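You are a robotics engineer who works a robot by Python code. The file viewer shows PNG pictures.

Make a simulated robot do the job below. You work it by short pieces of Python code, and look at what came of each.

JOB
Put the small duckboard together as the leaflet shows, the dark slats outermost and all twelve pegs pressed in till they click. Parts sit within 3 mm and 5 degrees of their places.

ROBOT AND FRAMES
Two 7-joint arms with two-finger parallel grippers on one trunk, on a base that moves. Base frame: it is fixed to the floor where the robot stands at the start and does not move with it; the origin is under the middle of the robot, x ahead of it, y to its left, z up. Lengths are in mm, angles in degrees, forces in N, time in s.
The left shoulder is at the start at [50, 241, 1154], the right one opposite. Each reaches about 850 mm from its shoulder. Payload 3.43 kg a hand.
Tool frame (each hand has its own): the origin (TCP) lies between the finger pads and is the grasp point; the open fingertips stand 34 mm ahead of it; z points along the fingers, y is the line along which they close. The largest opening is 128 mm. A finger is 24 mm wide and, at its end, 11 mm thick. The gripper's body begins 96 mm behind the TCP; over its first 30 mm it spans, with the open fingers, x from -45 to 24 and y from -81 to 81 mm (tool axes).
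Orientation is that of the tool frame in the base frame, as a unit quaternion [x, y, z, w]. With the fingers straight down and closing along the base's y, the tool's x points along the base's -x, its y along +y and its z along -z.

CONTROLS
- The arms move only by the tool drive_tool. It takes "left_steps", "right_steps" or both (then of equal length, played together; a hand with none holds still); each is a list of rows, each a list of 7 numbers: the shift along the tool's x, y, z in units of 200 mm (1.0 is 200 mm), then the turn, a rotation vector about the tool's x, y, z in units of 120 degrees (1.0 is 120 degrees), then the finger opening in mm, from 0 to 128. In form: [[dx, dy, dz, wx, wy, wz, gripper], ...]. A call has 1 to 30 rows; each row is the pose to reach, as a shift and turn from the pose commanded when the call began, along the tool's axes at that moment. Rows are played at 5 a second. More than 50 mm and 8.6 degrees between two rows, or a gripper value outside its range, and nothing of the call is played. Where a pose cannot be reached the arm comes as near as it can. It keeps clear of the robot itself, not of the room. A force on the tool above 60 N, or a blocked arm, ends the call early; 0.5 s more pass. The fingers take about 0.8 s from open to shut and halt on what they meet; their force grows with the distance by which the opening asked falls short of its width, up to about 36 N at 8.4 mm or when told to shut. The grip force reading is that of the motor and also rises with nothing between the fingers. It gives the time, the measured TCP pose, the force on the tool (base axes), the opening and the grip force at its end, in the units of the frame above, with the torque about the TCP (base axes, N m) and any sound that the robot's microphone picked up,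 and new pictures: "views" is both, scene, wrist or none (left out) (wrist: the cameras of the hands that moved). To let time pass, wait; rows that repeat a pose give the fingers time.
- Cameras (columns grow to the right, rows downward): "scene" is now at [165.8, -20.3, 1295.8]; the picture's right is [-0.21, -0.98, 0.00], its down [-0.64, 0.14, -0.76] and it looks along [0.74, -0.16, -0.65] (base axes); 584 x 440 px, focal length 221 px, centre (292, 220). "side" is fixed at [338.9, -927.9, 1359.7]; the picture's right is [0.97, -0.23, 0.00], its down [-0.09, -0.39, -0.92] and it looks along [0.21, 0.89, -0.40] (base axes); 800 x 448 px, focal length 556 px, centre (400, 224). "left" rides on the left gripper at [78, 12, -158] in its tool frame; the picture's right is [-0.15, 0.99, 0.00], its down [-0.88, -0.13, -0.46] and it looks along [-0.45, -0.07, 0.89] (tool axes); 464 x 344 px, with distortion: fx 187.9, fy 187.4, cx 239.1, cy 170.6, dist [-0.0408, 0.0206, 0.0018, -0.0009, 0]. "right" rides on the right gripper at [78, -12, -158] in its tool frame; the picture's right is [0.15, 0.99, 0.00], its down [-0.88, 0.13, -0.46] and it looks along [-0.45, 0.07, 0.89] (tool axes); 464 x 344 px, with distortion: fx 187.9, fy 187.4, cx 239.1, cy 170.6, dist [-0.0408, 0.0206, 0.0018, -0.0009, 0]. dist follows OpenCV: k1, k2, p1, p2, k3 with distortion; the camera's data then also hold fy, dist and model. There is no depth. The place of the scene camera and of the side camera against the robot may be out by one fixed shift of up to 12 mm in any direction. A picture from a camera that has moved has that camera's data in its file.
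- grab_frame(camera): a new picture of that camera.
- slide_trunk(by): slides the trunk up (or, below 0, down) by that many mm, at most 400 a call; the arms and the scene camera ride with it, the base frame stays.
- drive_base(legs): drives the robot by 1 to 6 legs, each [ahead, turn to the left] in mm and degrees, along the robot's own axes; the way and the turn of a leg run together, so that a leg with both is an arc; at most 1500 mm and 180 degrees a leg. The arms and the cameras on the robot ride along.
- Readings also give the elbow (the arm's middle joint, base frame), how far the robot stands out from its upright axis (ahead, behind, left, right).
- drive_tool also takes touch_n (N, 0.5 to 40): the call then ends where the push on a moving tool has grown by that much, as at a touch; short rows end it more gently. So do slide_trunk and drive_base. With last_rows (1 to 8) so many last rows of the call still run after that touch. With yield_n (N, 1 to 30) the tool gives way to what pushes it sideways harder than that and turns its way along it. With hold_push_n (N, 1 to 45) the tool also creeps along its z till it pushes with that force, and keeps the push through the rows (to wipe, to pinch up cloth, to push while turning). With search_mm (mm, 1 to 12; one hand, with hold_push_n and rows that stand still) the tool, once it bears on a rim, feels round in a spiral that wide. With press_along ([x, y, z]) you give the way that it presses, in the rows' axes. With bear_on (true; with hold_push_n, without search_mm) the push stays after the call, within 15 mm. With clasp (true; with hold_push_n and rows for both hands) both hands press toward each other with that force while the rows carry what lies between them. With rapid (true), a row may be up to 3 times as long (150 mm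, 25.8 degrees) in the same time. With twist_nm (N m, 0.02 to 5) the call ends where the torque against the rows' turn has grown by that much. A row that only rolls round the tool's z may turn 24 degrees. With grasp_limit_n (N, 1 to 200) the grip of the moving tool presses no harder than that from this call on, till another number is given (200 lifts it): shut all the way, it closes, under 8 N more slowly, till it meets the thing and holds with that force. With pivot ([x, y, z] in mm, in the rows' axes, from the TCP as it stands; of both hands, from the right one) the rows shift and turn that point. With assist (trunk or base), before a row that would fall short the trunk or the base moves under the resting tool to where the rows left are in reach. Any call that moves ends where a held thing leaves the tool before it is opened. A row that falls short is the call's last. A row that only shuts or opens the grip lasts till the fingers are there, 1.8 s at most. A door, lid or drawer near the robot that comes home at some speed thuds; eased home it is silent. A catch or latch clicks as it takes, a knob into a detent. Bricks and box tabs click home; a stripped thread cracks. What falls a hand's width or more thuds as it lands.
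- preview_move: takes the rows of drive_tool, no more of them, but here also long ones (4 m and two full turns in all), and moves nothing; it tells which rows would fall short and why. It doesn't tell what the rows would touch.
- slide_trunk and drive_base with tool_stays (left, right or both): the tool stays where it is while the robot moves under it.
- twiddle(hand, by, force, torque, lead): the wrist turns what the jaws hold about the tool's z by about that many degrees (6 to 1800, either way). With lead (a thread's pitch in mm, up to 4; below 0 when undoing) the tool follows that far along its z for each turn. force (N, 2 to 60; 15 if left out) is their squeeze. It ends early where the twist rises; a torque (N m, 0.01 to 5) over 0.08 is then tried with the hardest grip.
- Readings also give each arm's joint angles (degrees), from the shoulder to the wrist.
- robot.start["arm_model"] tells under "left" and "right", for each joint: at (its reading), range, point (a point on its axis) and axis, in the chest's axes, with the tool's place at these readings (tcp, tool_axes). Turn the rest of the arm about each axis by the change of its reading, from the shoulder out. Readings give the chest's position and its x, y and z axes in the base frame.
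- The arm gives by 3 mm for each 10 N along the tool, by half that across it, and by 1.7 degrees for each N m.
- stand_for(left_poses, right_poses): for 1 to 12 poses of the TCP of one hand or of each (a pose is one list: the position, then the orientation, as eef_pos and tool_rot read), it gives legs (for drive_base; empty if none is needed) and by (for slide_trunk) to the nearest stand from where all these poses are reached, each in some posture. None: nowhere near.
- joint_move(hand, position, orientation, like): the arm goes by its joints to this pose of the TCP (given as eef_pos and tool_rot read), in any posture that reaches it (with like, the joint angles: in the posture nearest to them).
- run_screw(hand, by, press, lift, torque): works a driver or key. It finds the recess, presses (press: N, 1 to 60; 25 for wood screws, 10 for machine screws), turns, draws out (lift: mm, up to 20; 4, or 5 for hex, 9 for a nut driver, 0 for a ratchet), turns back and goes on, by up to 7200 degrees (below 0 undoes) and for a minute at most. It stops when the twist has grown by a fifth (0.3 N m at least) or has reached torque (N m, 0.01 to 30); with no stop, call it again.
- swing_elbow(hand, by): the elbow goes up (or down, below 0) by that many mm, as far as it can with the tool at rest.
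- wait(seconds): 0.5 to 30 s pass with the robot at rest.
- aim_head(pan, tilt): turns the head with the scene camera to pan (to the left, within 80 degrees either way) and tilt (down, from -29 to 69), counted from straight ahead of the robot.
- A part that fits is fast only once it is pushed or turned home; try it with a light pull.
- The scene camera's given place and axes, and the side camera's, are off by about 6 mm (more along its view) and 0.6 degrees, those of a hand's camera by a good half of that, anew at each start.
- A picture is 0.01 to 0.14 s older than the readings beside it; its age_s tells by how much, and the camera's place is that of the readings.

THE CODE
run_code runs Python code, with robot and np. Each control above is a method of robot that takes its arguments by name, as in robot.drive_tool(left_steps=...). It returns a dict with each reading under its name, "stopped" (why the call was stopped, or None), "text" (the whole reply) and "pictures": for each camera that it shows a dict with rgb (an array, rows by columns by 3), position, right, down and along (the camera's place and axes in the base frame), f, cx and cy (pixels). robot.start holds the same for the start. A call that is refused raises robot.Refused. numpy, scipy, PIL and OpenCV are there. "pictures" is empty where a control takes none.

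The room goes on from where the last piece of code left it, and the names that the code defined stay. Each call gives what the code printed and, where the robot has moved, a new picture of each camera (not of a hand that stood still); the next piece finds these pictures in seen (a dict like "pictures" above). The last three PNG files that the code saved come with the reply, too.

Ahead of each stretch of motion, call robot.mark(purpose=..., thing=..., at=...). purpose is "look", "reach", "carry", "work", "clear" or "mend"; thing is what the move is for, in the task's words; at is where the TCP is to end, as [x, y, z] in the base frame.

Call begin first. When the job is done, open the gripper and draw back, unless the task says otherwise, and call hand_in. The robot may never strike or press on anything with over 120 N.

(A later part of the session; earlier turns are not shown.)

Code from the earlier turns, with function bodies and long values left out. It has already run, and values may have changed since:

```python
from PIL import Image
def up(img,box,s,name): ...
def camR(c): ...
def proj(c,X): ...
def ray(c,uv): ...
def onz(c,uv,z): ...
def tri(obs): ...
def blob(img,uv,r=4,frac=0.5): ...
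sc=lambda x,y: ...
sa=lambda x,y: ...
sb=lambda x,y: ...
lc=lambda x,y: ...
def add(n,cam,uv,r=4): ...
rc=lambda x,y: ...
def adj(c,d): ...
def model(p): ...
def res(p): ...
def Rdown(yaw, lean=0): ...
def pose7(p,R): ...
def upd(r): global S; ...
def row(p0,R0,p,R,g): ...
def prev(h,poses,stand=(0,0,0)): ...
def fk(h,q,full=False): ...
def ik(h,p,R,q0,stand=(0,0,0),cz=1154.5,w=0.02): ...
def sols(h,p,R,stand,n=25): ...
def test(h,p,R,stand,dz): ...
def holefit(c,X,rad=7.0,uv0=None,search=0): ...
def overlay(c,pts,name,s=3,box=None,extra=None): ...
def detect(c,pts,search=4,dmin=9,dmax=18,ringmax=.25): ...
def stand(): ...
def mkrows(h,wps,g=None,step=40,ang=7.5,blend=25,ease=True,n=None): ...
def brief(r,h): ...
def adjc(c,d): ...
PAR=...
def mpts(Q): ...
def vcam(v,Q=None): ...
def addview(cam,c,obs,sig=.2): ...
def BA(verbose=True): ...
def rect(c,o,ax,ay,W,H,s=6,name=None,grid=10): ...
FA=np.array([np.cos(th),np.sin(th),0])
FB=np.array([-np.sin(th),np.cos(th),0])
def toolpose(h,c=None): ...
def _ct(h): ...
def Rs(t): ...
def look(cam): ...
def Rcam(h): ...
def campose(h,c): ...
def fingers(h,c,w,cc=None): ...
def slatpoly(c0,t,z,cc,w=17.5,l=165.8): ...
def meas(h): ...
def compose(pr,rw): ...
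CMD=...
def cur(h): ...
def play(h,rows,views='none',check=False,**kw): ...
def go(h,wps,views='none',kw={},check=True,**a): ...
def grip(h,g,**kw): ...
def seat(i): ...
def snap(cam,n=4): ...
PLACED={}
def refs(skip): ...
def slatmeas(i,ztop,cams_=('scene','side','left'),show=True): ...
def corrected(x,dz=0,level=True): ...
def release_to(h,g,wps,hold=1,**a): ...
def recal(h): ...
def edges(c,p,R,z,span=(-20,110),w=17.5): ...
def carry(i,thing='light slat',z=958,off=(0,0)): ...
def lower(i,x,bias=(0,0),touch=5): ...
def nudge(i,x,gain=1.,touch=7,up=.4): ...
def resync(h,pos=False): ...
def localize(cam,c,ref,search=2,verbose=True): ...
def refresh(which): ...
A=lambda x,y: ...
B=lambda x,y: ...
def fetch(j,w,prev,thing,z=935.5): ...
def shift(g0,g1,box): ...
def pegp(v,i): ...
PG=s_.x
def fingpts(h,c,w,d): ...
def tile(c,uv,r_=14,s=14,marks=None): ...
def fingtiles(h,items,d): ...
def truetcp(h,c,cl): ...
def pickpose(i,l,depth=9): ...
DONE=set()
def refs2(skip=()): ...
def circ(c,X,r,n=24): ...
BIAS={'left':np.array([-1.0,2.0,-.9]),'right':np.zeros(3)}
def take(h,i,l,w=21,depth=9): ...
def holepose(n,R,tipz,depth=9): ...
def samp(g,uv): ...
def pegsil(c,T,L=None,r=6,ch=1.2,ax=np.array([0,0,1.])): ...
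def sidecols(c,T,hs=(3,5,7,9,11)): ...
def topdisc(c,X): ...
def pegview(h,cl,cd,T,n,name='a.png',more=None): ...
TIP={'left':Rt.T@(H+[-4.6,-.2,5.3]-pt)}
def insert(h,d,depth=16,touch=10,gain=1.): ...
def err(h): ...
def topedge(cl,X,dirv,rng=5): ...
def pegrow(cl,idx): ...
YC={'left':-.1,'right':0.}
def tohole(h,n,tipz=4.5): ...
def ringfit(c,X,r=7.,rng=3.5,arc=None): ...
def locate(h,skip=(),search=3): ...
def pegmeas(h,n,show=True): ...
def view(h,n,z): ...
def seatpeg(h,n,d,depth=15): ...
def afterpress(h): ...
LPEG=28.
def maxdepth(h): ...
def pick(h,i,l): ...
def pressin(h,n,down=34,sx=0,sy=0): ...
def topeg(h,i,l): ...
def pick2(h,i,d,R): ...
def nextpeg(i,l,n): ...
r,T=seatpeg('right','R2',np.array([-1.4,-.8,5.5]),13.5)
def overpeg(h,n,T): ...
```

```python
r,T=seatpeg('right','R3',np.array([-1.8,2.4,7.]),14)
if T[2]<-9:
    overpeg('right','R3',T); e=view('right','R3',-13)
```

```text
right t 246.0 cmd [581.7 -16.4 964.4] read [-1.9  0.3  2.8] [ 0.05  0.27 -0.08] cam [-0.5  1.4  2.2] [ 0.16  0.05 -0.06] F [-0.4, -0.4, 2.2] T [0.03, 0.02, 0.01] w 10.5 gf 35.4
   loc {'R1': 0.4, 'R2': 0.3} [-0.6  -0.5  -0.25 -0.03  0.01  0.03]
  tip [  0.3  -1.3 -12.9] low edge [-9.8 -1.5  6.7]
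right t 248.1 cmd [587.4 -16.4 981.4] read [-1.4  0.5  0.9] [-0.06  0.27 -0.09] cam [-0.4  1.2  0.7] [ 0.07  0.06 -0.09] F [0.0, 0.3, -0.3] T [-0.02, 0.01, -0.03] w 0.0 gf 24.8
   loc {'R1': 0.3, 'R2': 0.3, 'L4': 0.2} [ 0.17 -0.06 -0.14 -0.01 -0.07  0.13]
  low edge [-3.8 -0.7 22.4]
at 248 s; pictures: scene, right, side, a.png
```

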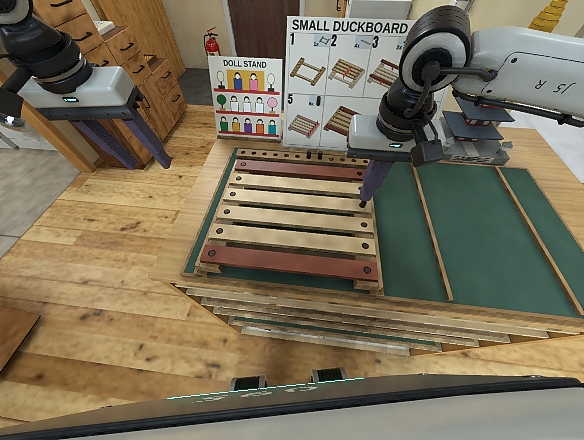

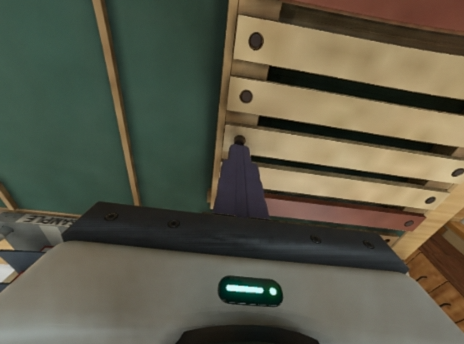

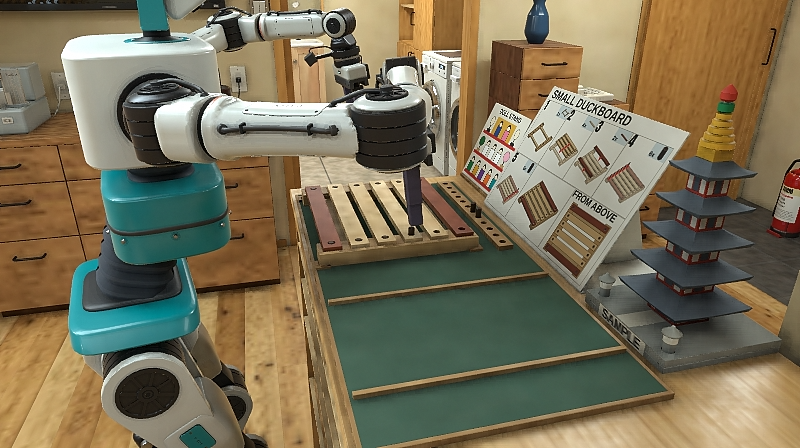

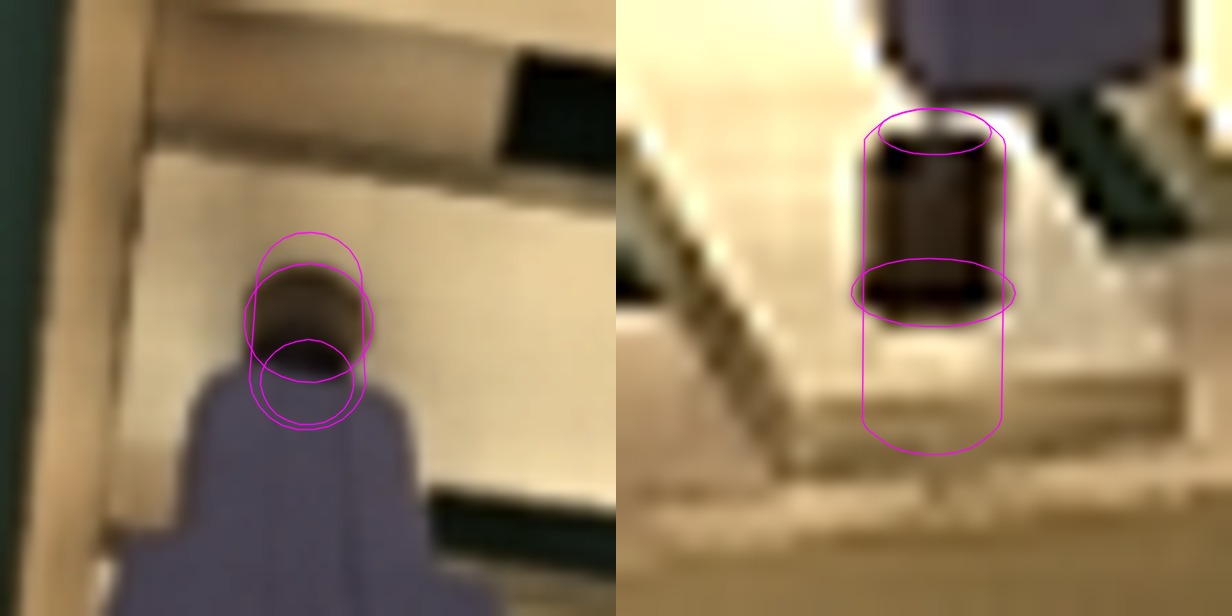

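```python
r=pressin('right','R3',35,-.3,.5); print(DONE)
BIAS['right']=np.array([-.5,.3,0])
if 'R3' in DONE: d,dx=nextpeg(7,8,'R4')
```

```text
right t 250.6 cmd [586.4 -14.8 964.4] read [-0.2  0.1 -0. ] [-0.02 -0.02  0.01] cam [ 0.2 -0.1  0. ] [ 0.02  0.02 -0.01] F [0.9, -0.1, 5.2] T [0.02, 0.01, 0.01] w 0.0 gf 24.3 | stopped: stopped in row 8 (right hand): the force on the tool changed by as much as was asked; the commanded pose now lies on the row's line, as far along as the tool got | heard: snap | stopped in row 8 (right hand): the force on the tool changed by as much as was asked; the commanded pose now lies on the row's line, as far along as the tool got
{'L0', 'R0', 'L3', 'L4', 'R1', 'R3', 'L5', 'R2', 'L1', 'L2'}
right t 253.3 cmd [754.1  87.  965. ] read [-0.6 -2.  -1.2] [ 0.06 -0.03  0.15] cam [ 0.4 -0.4 -1.9] [ 0.16 -0.16  0.33] F [-0.5, -0.1, -0.7] T [0.0, 0.04, 0.04] w 21.0 gf 0.0
   loc {'L5': 0.0, 'R5': 0.1} [ 1.01  0.07  0.34  0.01 -0.03 -0.04]
  at peg: holes ['L5', 'R5'] foot offsets [[0.0, 0.8, 37.2], [0.0, 0.8, 46.9]] move [ -0.3   0.4 -14.4] true-cmd [-0.2  0.6 -2.6]
right t 254.5 cmd [753.8  87.4 950.7] read [-1.5 -0.8 -0.6] [ 0.06 -0.03  0.15] cam [-0.3  0.7 -3.3] [ 0.15 -0.23  0.19] F [0.8, -0.2, 0.4] T [0.01, 0.02, 0.02] w 21.0 gf 0.0
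right t 255.3 cmd [753.8  87.4 950.7] read [-1.5 -0.9 -0.6] [ 0.21 -0.26 -0.3 ] cam [-0.5 -1.5 -1.6] [ 0.13 -0.18 -0.32] F [-0.8, -0.3, 0.6] T [0.01, 0.0, -0.01] w 10.4 gf 36.4 | left_mean force: [0.06, -0.08, -0.13] | right_mean force: [0.35, 0.03, -0.06]
   loc {'R5': 0.1} [ 1.68  0.02  0.53  0.01 -0.05 -0.02]
  tip in hand [ 5.19 -0.02 55.01]
right t 258.0 cmd [628.8 -14.3 985.5] read [-1.  -1.1  0.1] [ 0.08 -0.15 -0.19] cam [-0.5  1.6 -2.2] [ 0.19 -0.19 -0.16] F [0.6, -0.2, 0.0] T [0.02, -0.02, 0.02] w 10.4 gf 36.3
   loc {'R2': 0.1, 'R3': 0.1} [-1.46 -0.49 -0.24 -0.03  0.04  0.02]
tip-hole by hand cam [-0.6 -0.1  3.1] side adds x -0.5 [5.9, 5.8, 6.0, 5.9, 5.8] true-cmd [-1.6 -0.2 -2.8]
16.356365202222698
at 258 s; pictures: scene, right, side, c.png, a.png
```

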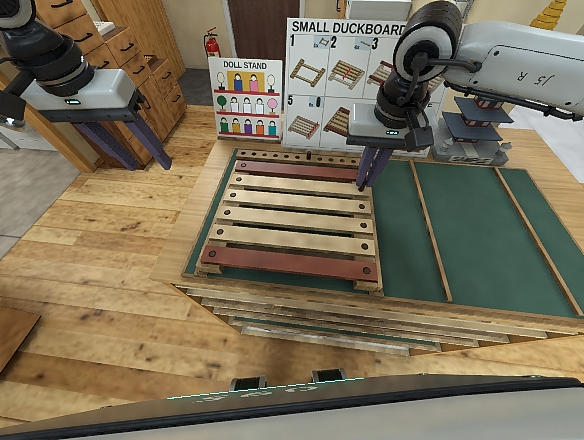

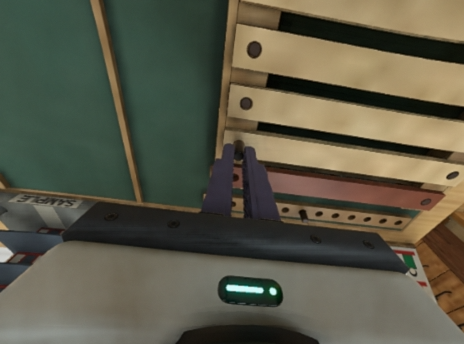

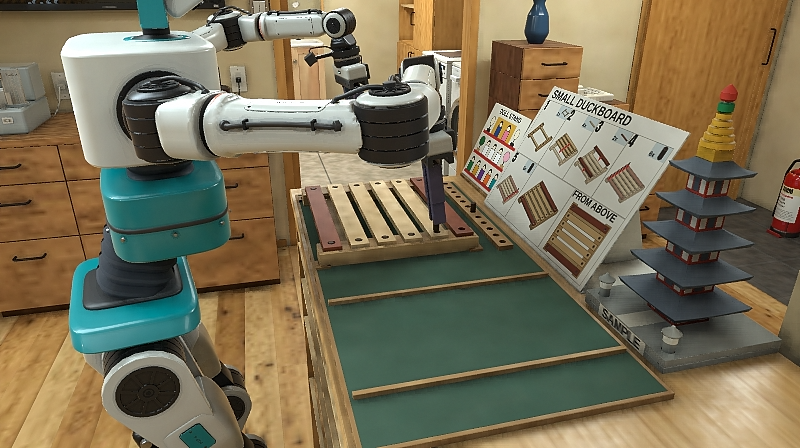

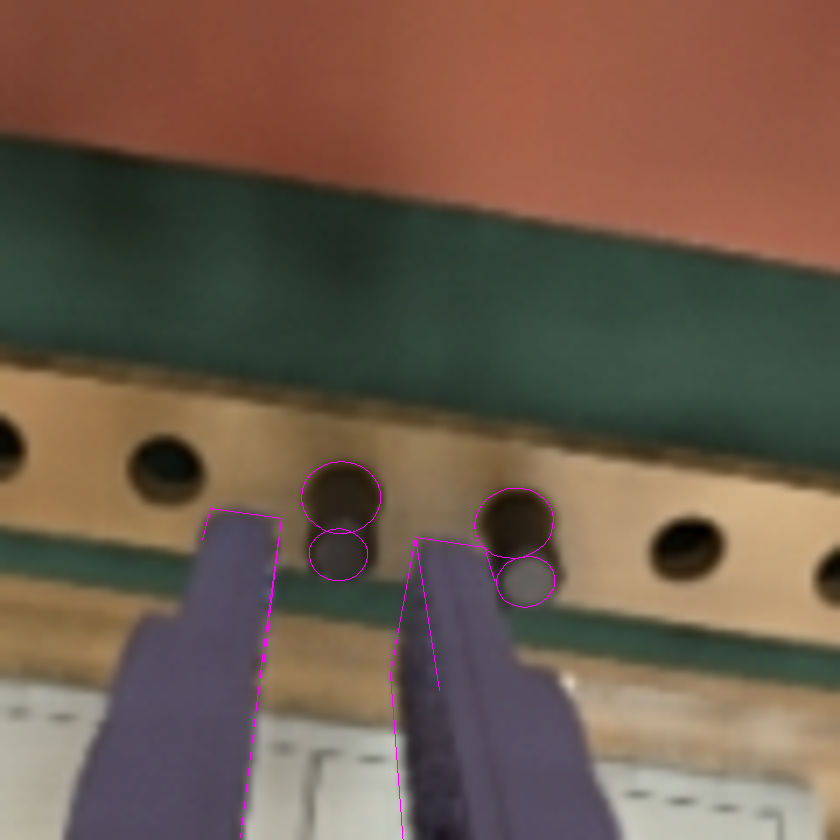

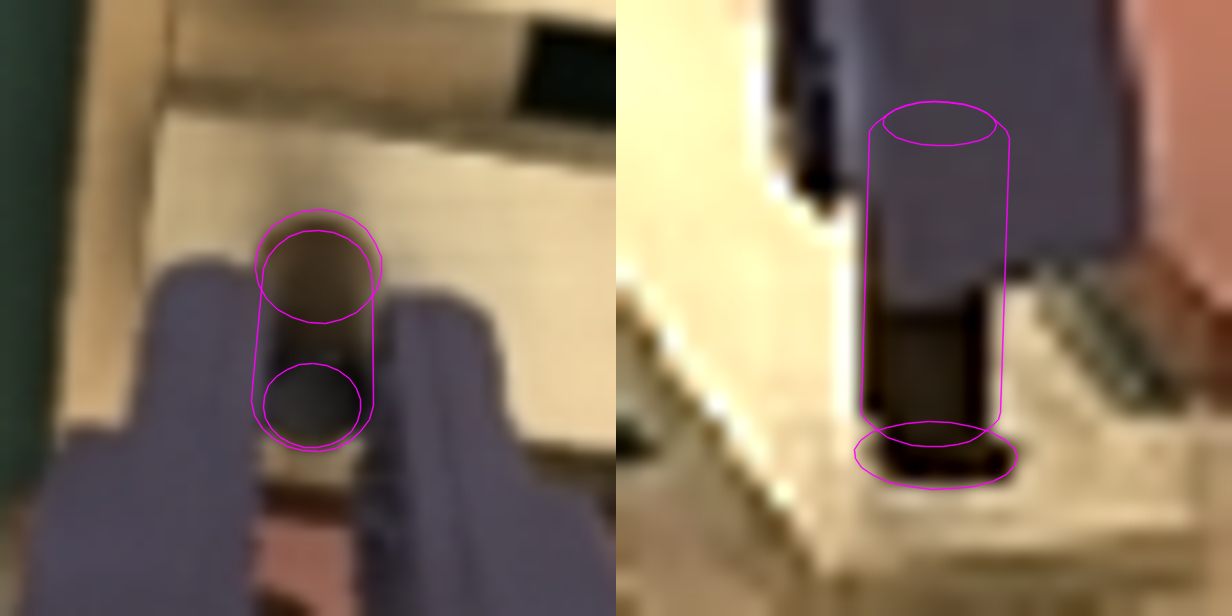

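```python
r,T=seatpeg('right','R4',np.array([-1.4,-.1,3.2]),14)
if T[2]<-9:
    overpeg('right','R4',T); e=view('right','R4',-13)
```

```text
right t 259.9 cmd [630.2 -14.2 968.3] read [-1.8  0.8 -0.2] [ 0.21 -0.15 -0.3 ] cam [-1.   0.9 -0.7] [ 0.09 -0.27 -0.29] F [0.7, -3.7, 1.3] T [-0.55, -0.28, -0.02] w 10.4 gf 36.3
   loc {'R2': 0.0, 'R3': 0.0} [ 0.04  0.01  0.01  0.   -0.    0.  ]
  tip [  0.7   0.8 -12.5] low edge [-9.   0.8  7.3]
right t 261.8 cmd [635.4 -14.2 984.9] read [-2.2  0.1 -1.2] [ 0.06 -0.26  0.15] cam [-2.4  1.1 -2.6] [ 0.09 -0.3   0.24] F [0.4, -0.1, 0.0] T [0.01, -0.04, 0.03] w 0.1 gf 24.9
   loc {'R2': 0.1, 'R3': 0.1, 'L5': 0.2} [-0.24 -0.05 -0.13 -0.   -0.04  0.08]
  low edge [-5.3  0.8 22.1]
at 262 s; pictures: scene, right, side, a.png
```

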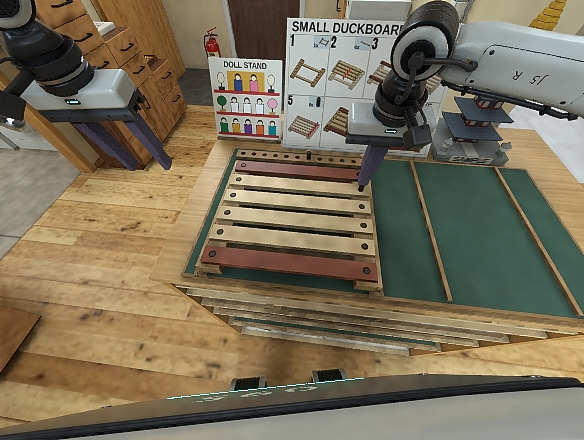

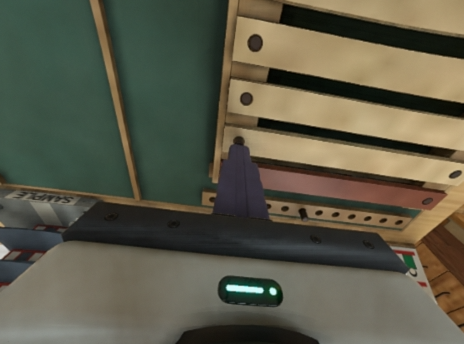

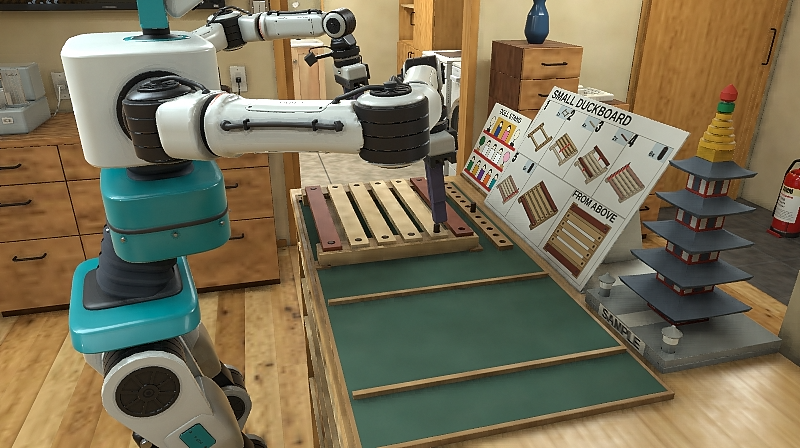

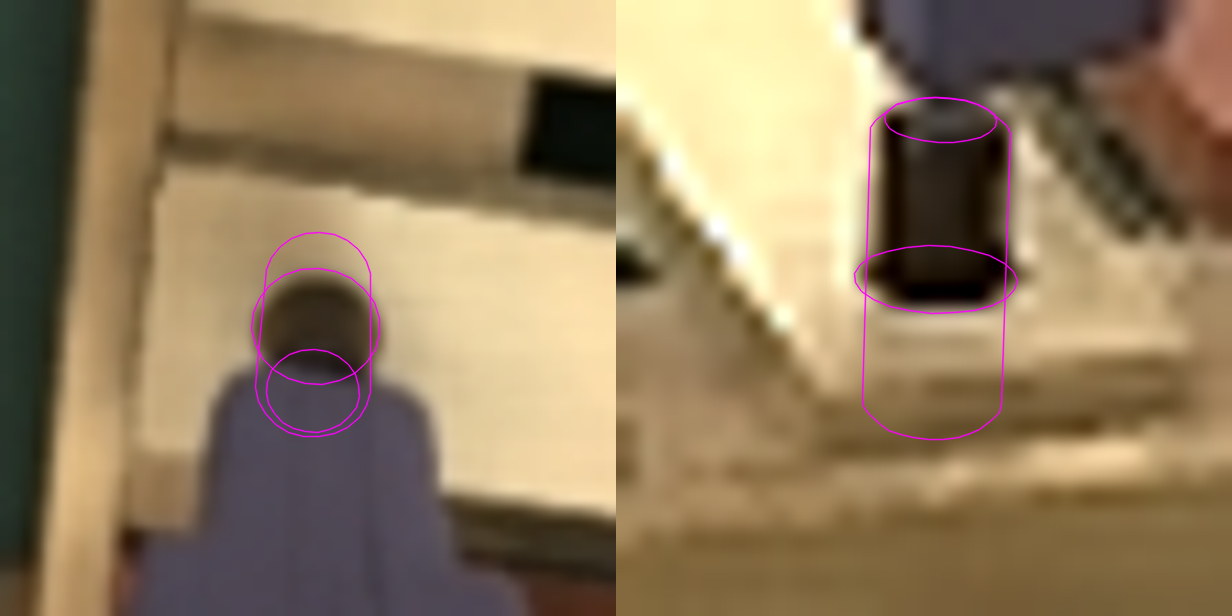

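```python
r=pressin('right','R4',35,1.2,-.3); print(DONE)
if 'R4' in DONE: d,dx=nextpeg(6,10,'R5')
```

```text
right t 263.7 cmd [635.6 -14.5 949.9] read [-1.8  0.2 15.5] [ 0.07 -0.49  0.04] cam [-2.3  2.  13.8] [ 0.06 -0.64  0.08] F [-1.1, -3.7, 26.2] T [-0.16, 0.22, 0.03] w 0.1 gf 24.8 | heard: snap
{'L0', 'R0', 'L3', 'L4', 'R1', 'R3', 'L5', 'R2', 'R4', 'L1', 'L2'}
right t 266.3 cmd [752.4 118.1 965. ] read [-3.1  0.4 -2. ] [-0.14 -0.21  0.02] cam [-1.8  0.8 -2.8] [-0.18 -0.39 -0.05] F [-0.5, -0.4, 0.4] T [0.01, 0.02, -0.02] w 21.2 gf 0.2
   loc {'L5': 0.1, 'R5': 0.1} [ 0.63  0.67 -0.11  0.03 -0.08  0.02]
  at peg: holes ['L5', 'R5'] foot offsets [[0.0, 0.5, 44.0]] move [  1.7  -0.8 -14.2] true-cmd [-2.2  1.6 -2.8]
right t 267.5 cmd [754.  117.3 950.8] read [-1.7 -0.5 -1.5] [-0.13 -0.21 -0.09] cam [-0.1  1.2 -2.1] [-0.19 -0.32 -0.07] F [0.7, 0.1, 1.0] T [-0.01, -0.01, 0.01] w 21.2 gf 0.1
right t 268.3 cmd [754.  117.3 950.8] read [-1.7 -0.4  0.3] [ 0.22 -0.33 -0.18] cam [-1.3 -0.7 -0.9] [ 0.28 -0.29 -0.02] F [-0.1, 0.6, 0.2] T [-0.02, 0.01, -0.01] w 10.7 gf 35.7 | left_mean force: [-0.18, -0.07, -0.08] | right_mean force: [0.06, 0.25, 0.45]
   loc {'L5': 0.0, 'R5': 0.1} [ 1.76  0.04  0.69  0.02 -0.07 -0.01]
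  tip in hand [ 7.36 -0.08 55.44]
right t 270.5 cmd [679.7 -12.9 986.2] read [-2.9 -0.7 -0.5] [-0.03  0.13  0.03] cam [-2.4 -1.3 -0.8] [-0.03  0.    0.01] F [-0.3, 0.0, 0.3] T [0.01, -0.03, 0.0] w 10.7 gf 36.1
   loc {'R3': 0.7, 'R4': 0.5} [ 0.79  0.34  0.67  0.03 -0.02 -0.04]
tip-hole by hand cam [-2.2 -1.   4.7] side adds x -0.6 [5.7, 5.8, 5.8, 5.5, 5.6] true-cmd [-2.5 -0.5 -1.6]
16.80544586840673
at 271 s; pictures: scene, right, side, c.png, a.png
```

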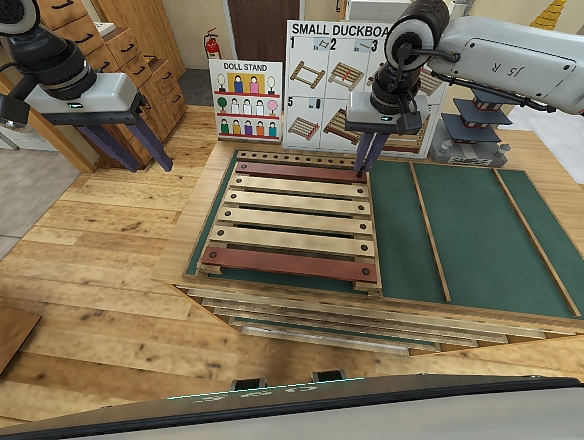

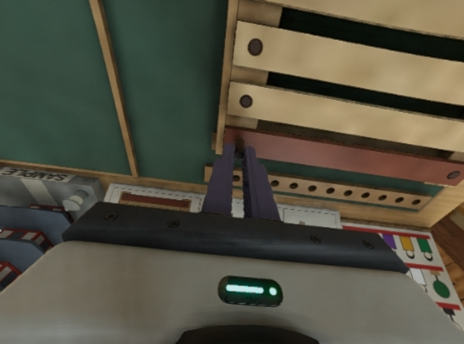

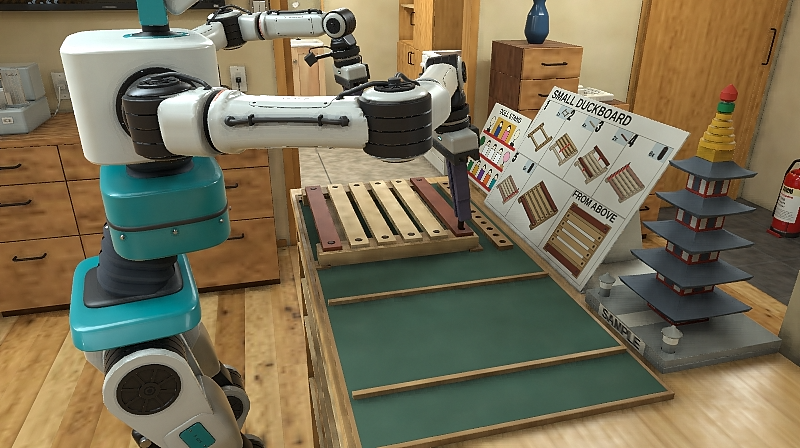

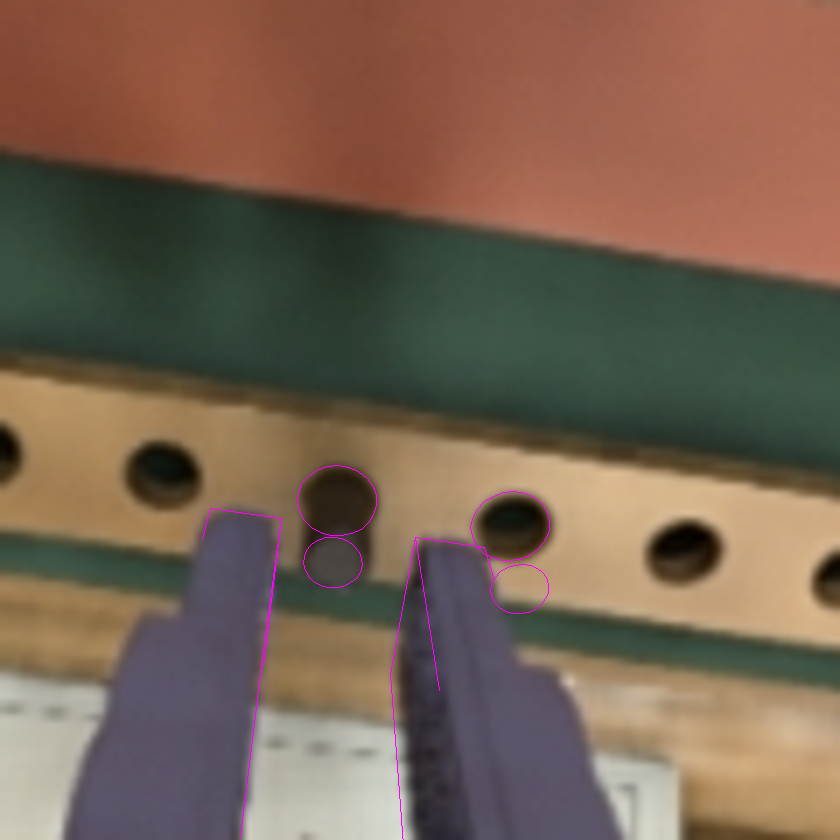

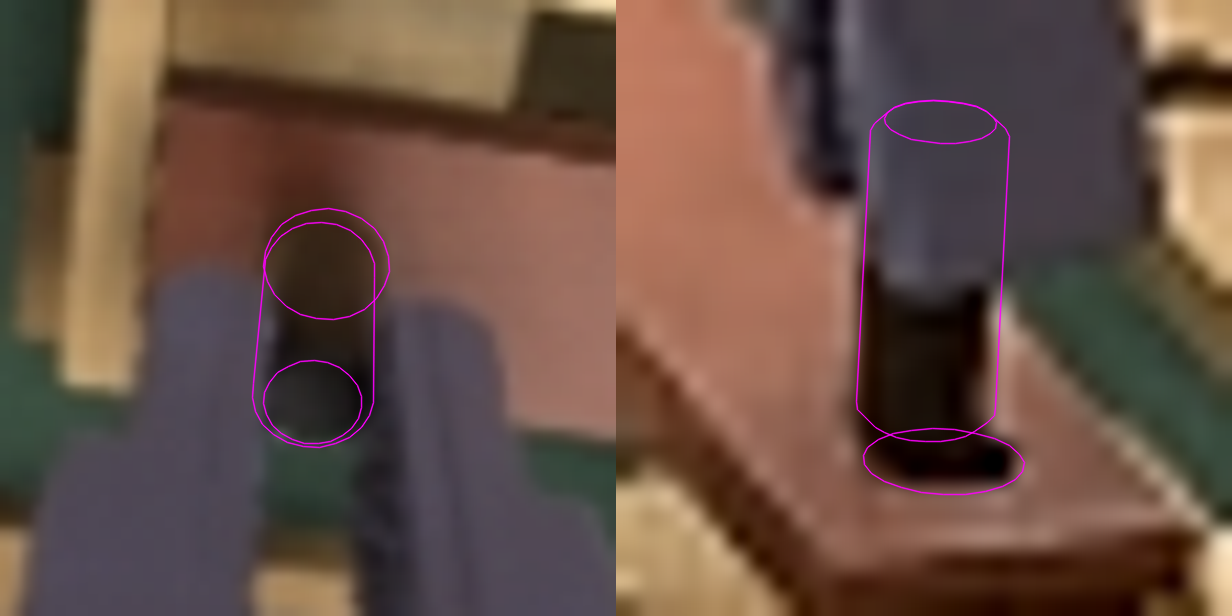

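```python
r,T=seatpeg('right','R5',np.array([-2.0,-.8,4.3]),14)
if T[2]<-9:
    overpeg('right','R5',T); e=view('right','R5',-13)
```

```text
right t 272.4 cmd [681.7 -12.1 967.9] read [-1.6 -1.5 -0.7] [-0.38  0.24  0.  ] cam [-2.1 -0.1 -1.6] [-0.26  0.07 -0.11] F [-1.2, -2.1, 3.0] T [-0.15, 0.06, 0.02] w 10.7 gf 35.7
   loc {'R3': 0.5, 'R4': 0.6} [-0.56  0.46  1.16  0.03  0.04 -0.01]
  tip [  0.6  -0.7 -14.7] low edge [-7.7 -0.6  5.6]
right t 274.5 cmd [685.6 -12.1 984.1] read [-3.1  0.4 -1.8] [ 0.21  0.02 -0.06] cam [-0.7  0.8 -2.4] [ 0.16 -0.14 -0.07] F [-0.2, -0.8, 0.6] T [-0.01, 0.04, -0.01] w 0.0 gf 25.2
   loc {'R3': 0.3, 'R4': 0.6} [-0.24 -1.27 -0.12 -0.05  0.02 -0.01]
  low edge [-4.7  0.6 20.8]
at 275 s; pictures: scene, right, side, a.png
```

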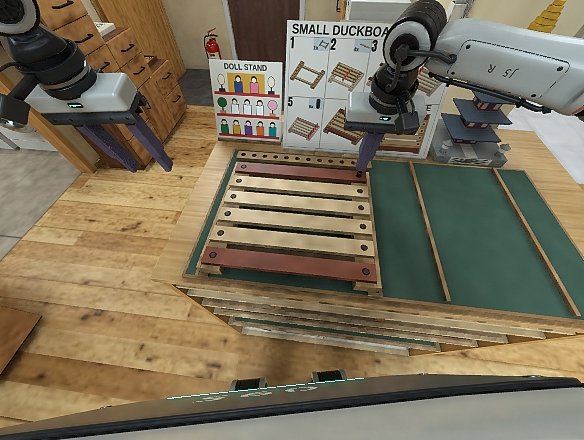

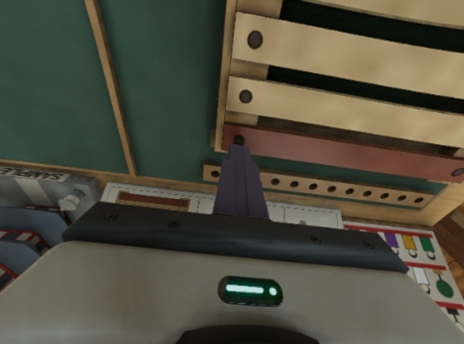

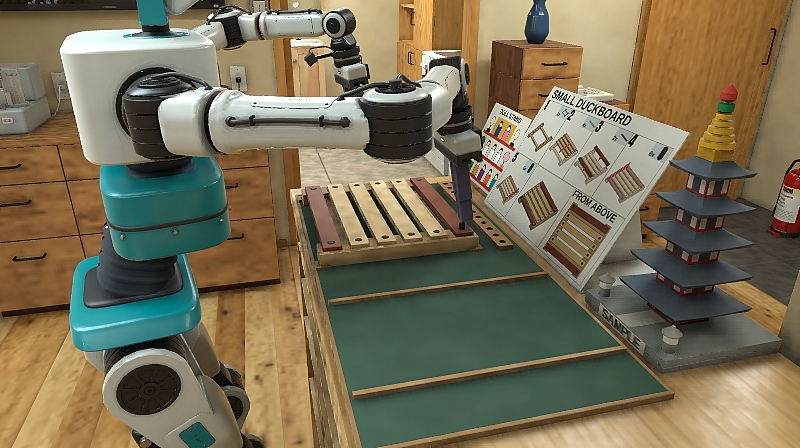

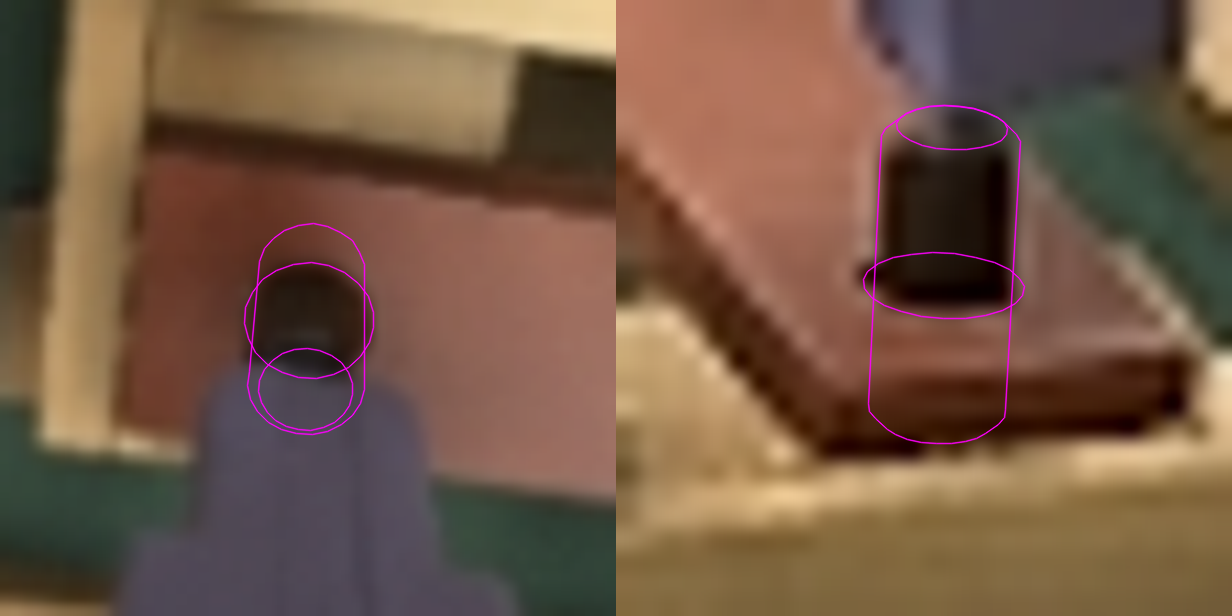

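```python
r=pressin('right','R5',35,1.,-.3); print(sorted(DONE))
if 'R5' in DONE:
    p0,R0=CMD['right']; robot.mark(purpose='clear',thing='peg',at=[550,-140,1060])
    go('right',[([p0[0],p0[1],1000],R0,0),([550,-140,1060],Rdown(1,0),60)],step=38,blend=20)
    cd=adjc(snap('side',6),PAR['c_side']); up(cd['rgb'],(295,168,505,272),7,'a.png')
    cs,_=localize('scene',snap('scene',6),refs([])); up(cs['rgb'],(180,140,400,305),6,'b.png')
    cr=locate('right')[1]; cl=locate('left')[1]
    rows_=[]
    for c,e in((cl,'L'),(cr,'R')):
        rows_.append(np.hstack([rect(c,PLACED[i][e],-FB,-FA,(-16,16),(-16,16),7,grid=0) for i in range(6)]))
    Image.fromarray(np.clip(np.vstack(rows_)*1.4,0,255).astype(np.uint8)).save('c.png')
```

```text
right t 276.4 cmd [685.6 -12.4 949.1] read [-2.2  0.5 14.3] [ 0.34 -0.55 -0.17] cam [-0.8  1.6 14.7] [ 0.35 -0.52 -0.18] F [-4.1, -3.8, 27.4] T [-0.2, 0.27, 0.01] w 0.0 gf 25.3 | heard: snap
['L0', 'L1', 'L2', 'L3', 'L4', 'L5', 'R0', 'R1', 'R2', 'R3', 'R4', 'R5']
right t 278.6 cmd [ 550. -140. 1060.] read [1.6 0.  0.1] [0.34 0.   0.03] cam [ 1.6  0.6 -0.5] [ 0.32 -0.1   0.06] F [-0.3, -0.2, 0.0] T [0.0, 0.01, -0.01] w 60.4 gf 0.0
   scene 11 med 0.15 [] [-0.26  0.04 -0.92  0.01 -0.05  0.06]
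   loc {'R0': 0.3, 'R1': 0.3, 'R2': 0.2, 'R3': 0.2} [-0.23 -0.31 -0.58 -0.03  0.    0.02]
   loc {'L1': 0.4, 'L2': 0.3, 'L3': 0.3, 'L4': 0.4, 'L5': 0.3} [ 0.36  0.1  -0.13 -0.02 -0.05  0.03]
at 279 s; pictures: scene, right, side, a.png, b.png, c.png
```

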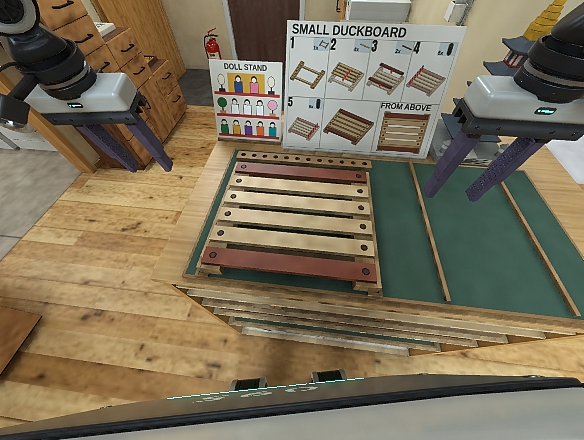

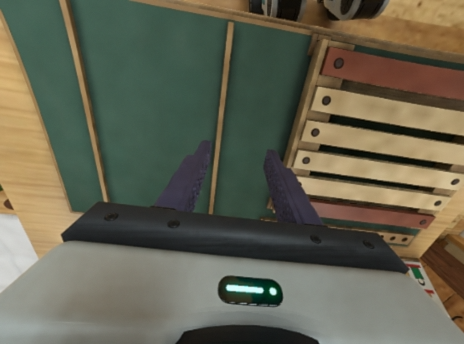

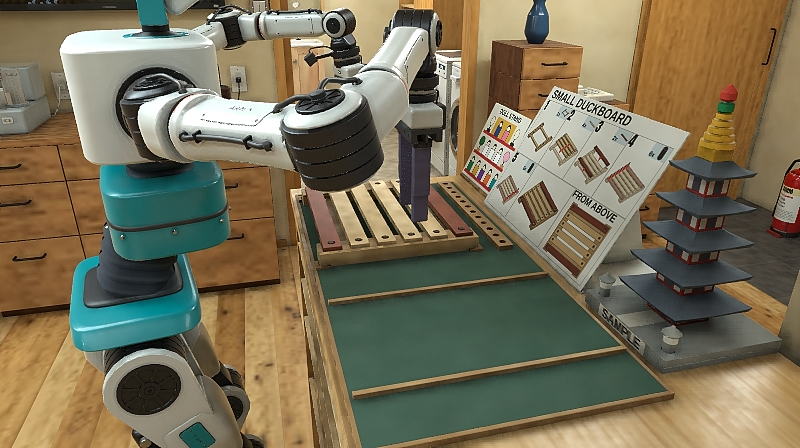

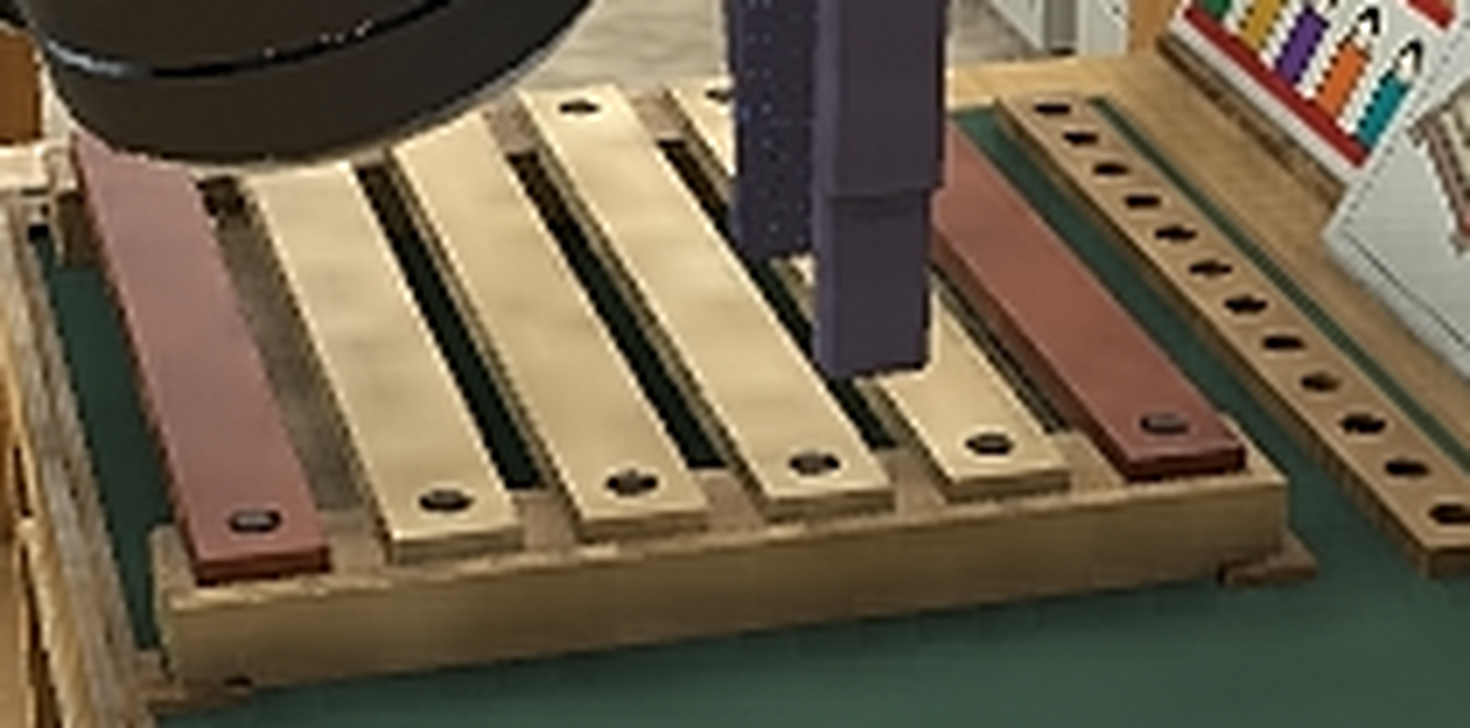

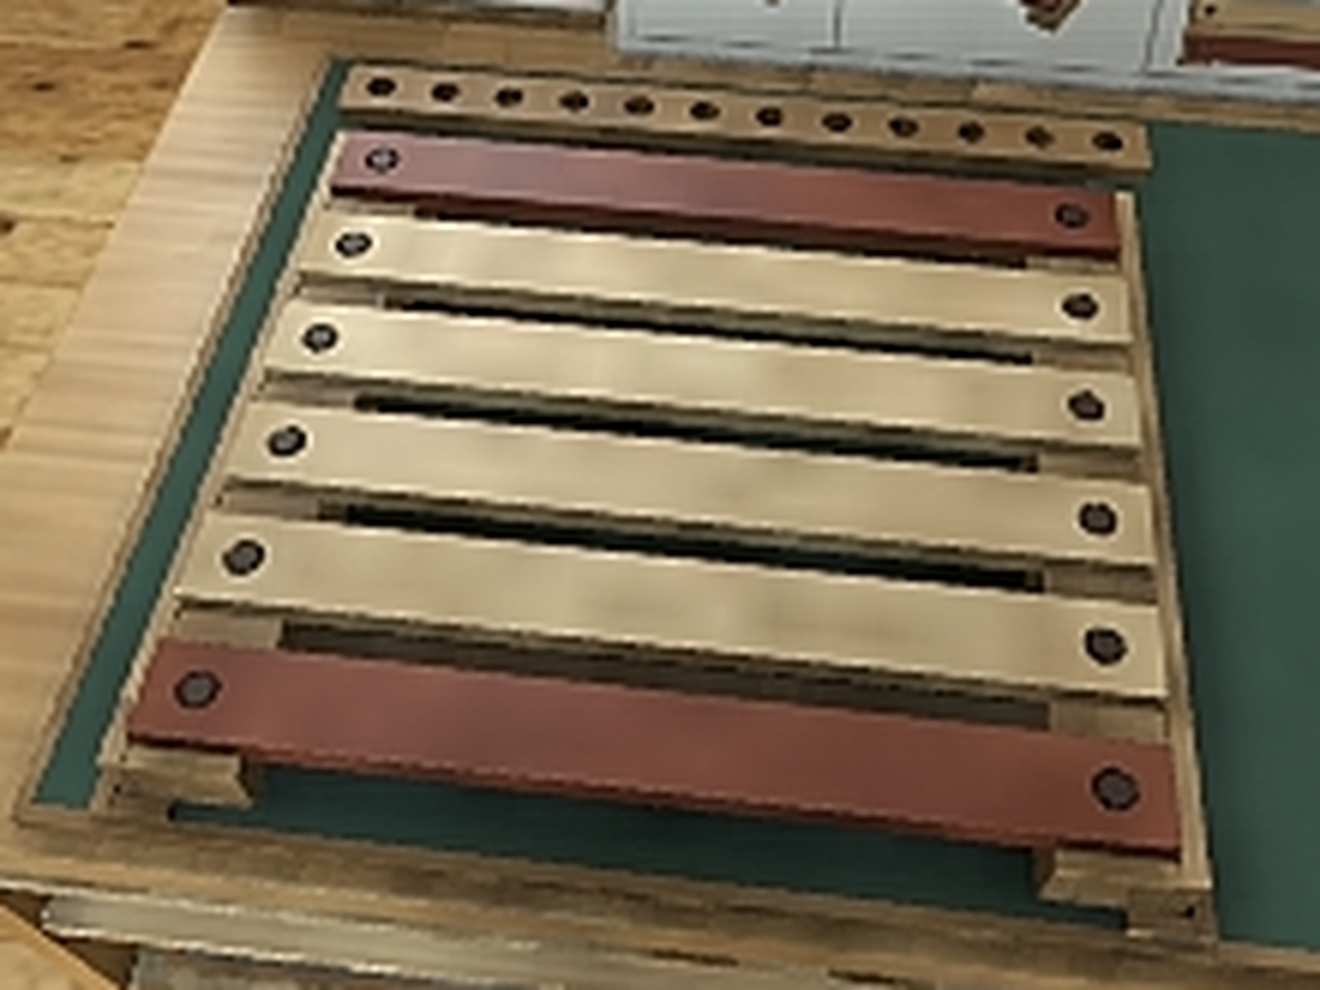

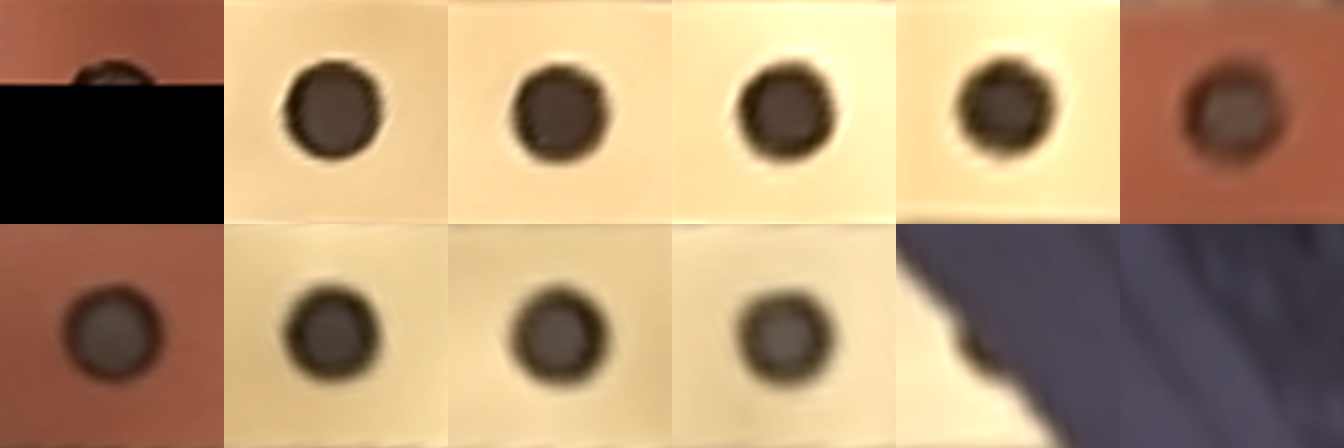

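Request:
hand_in()

```text
Handed in.
```

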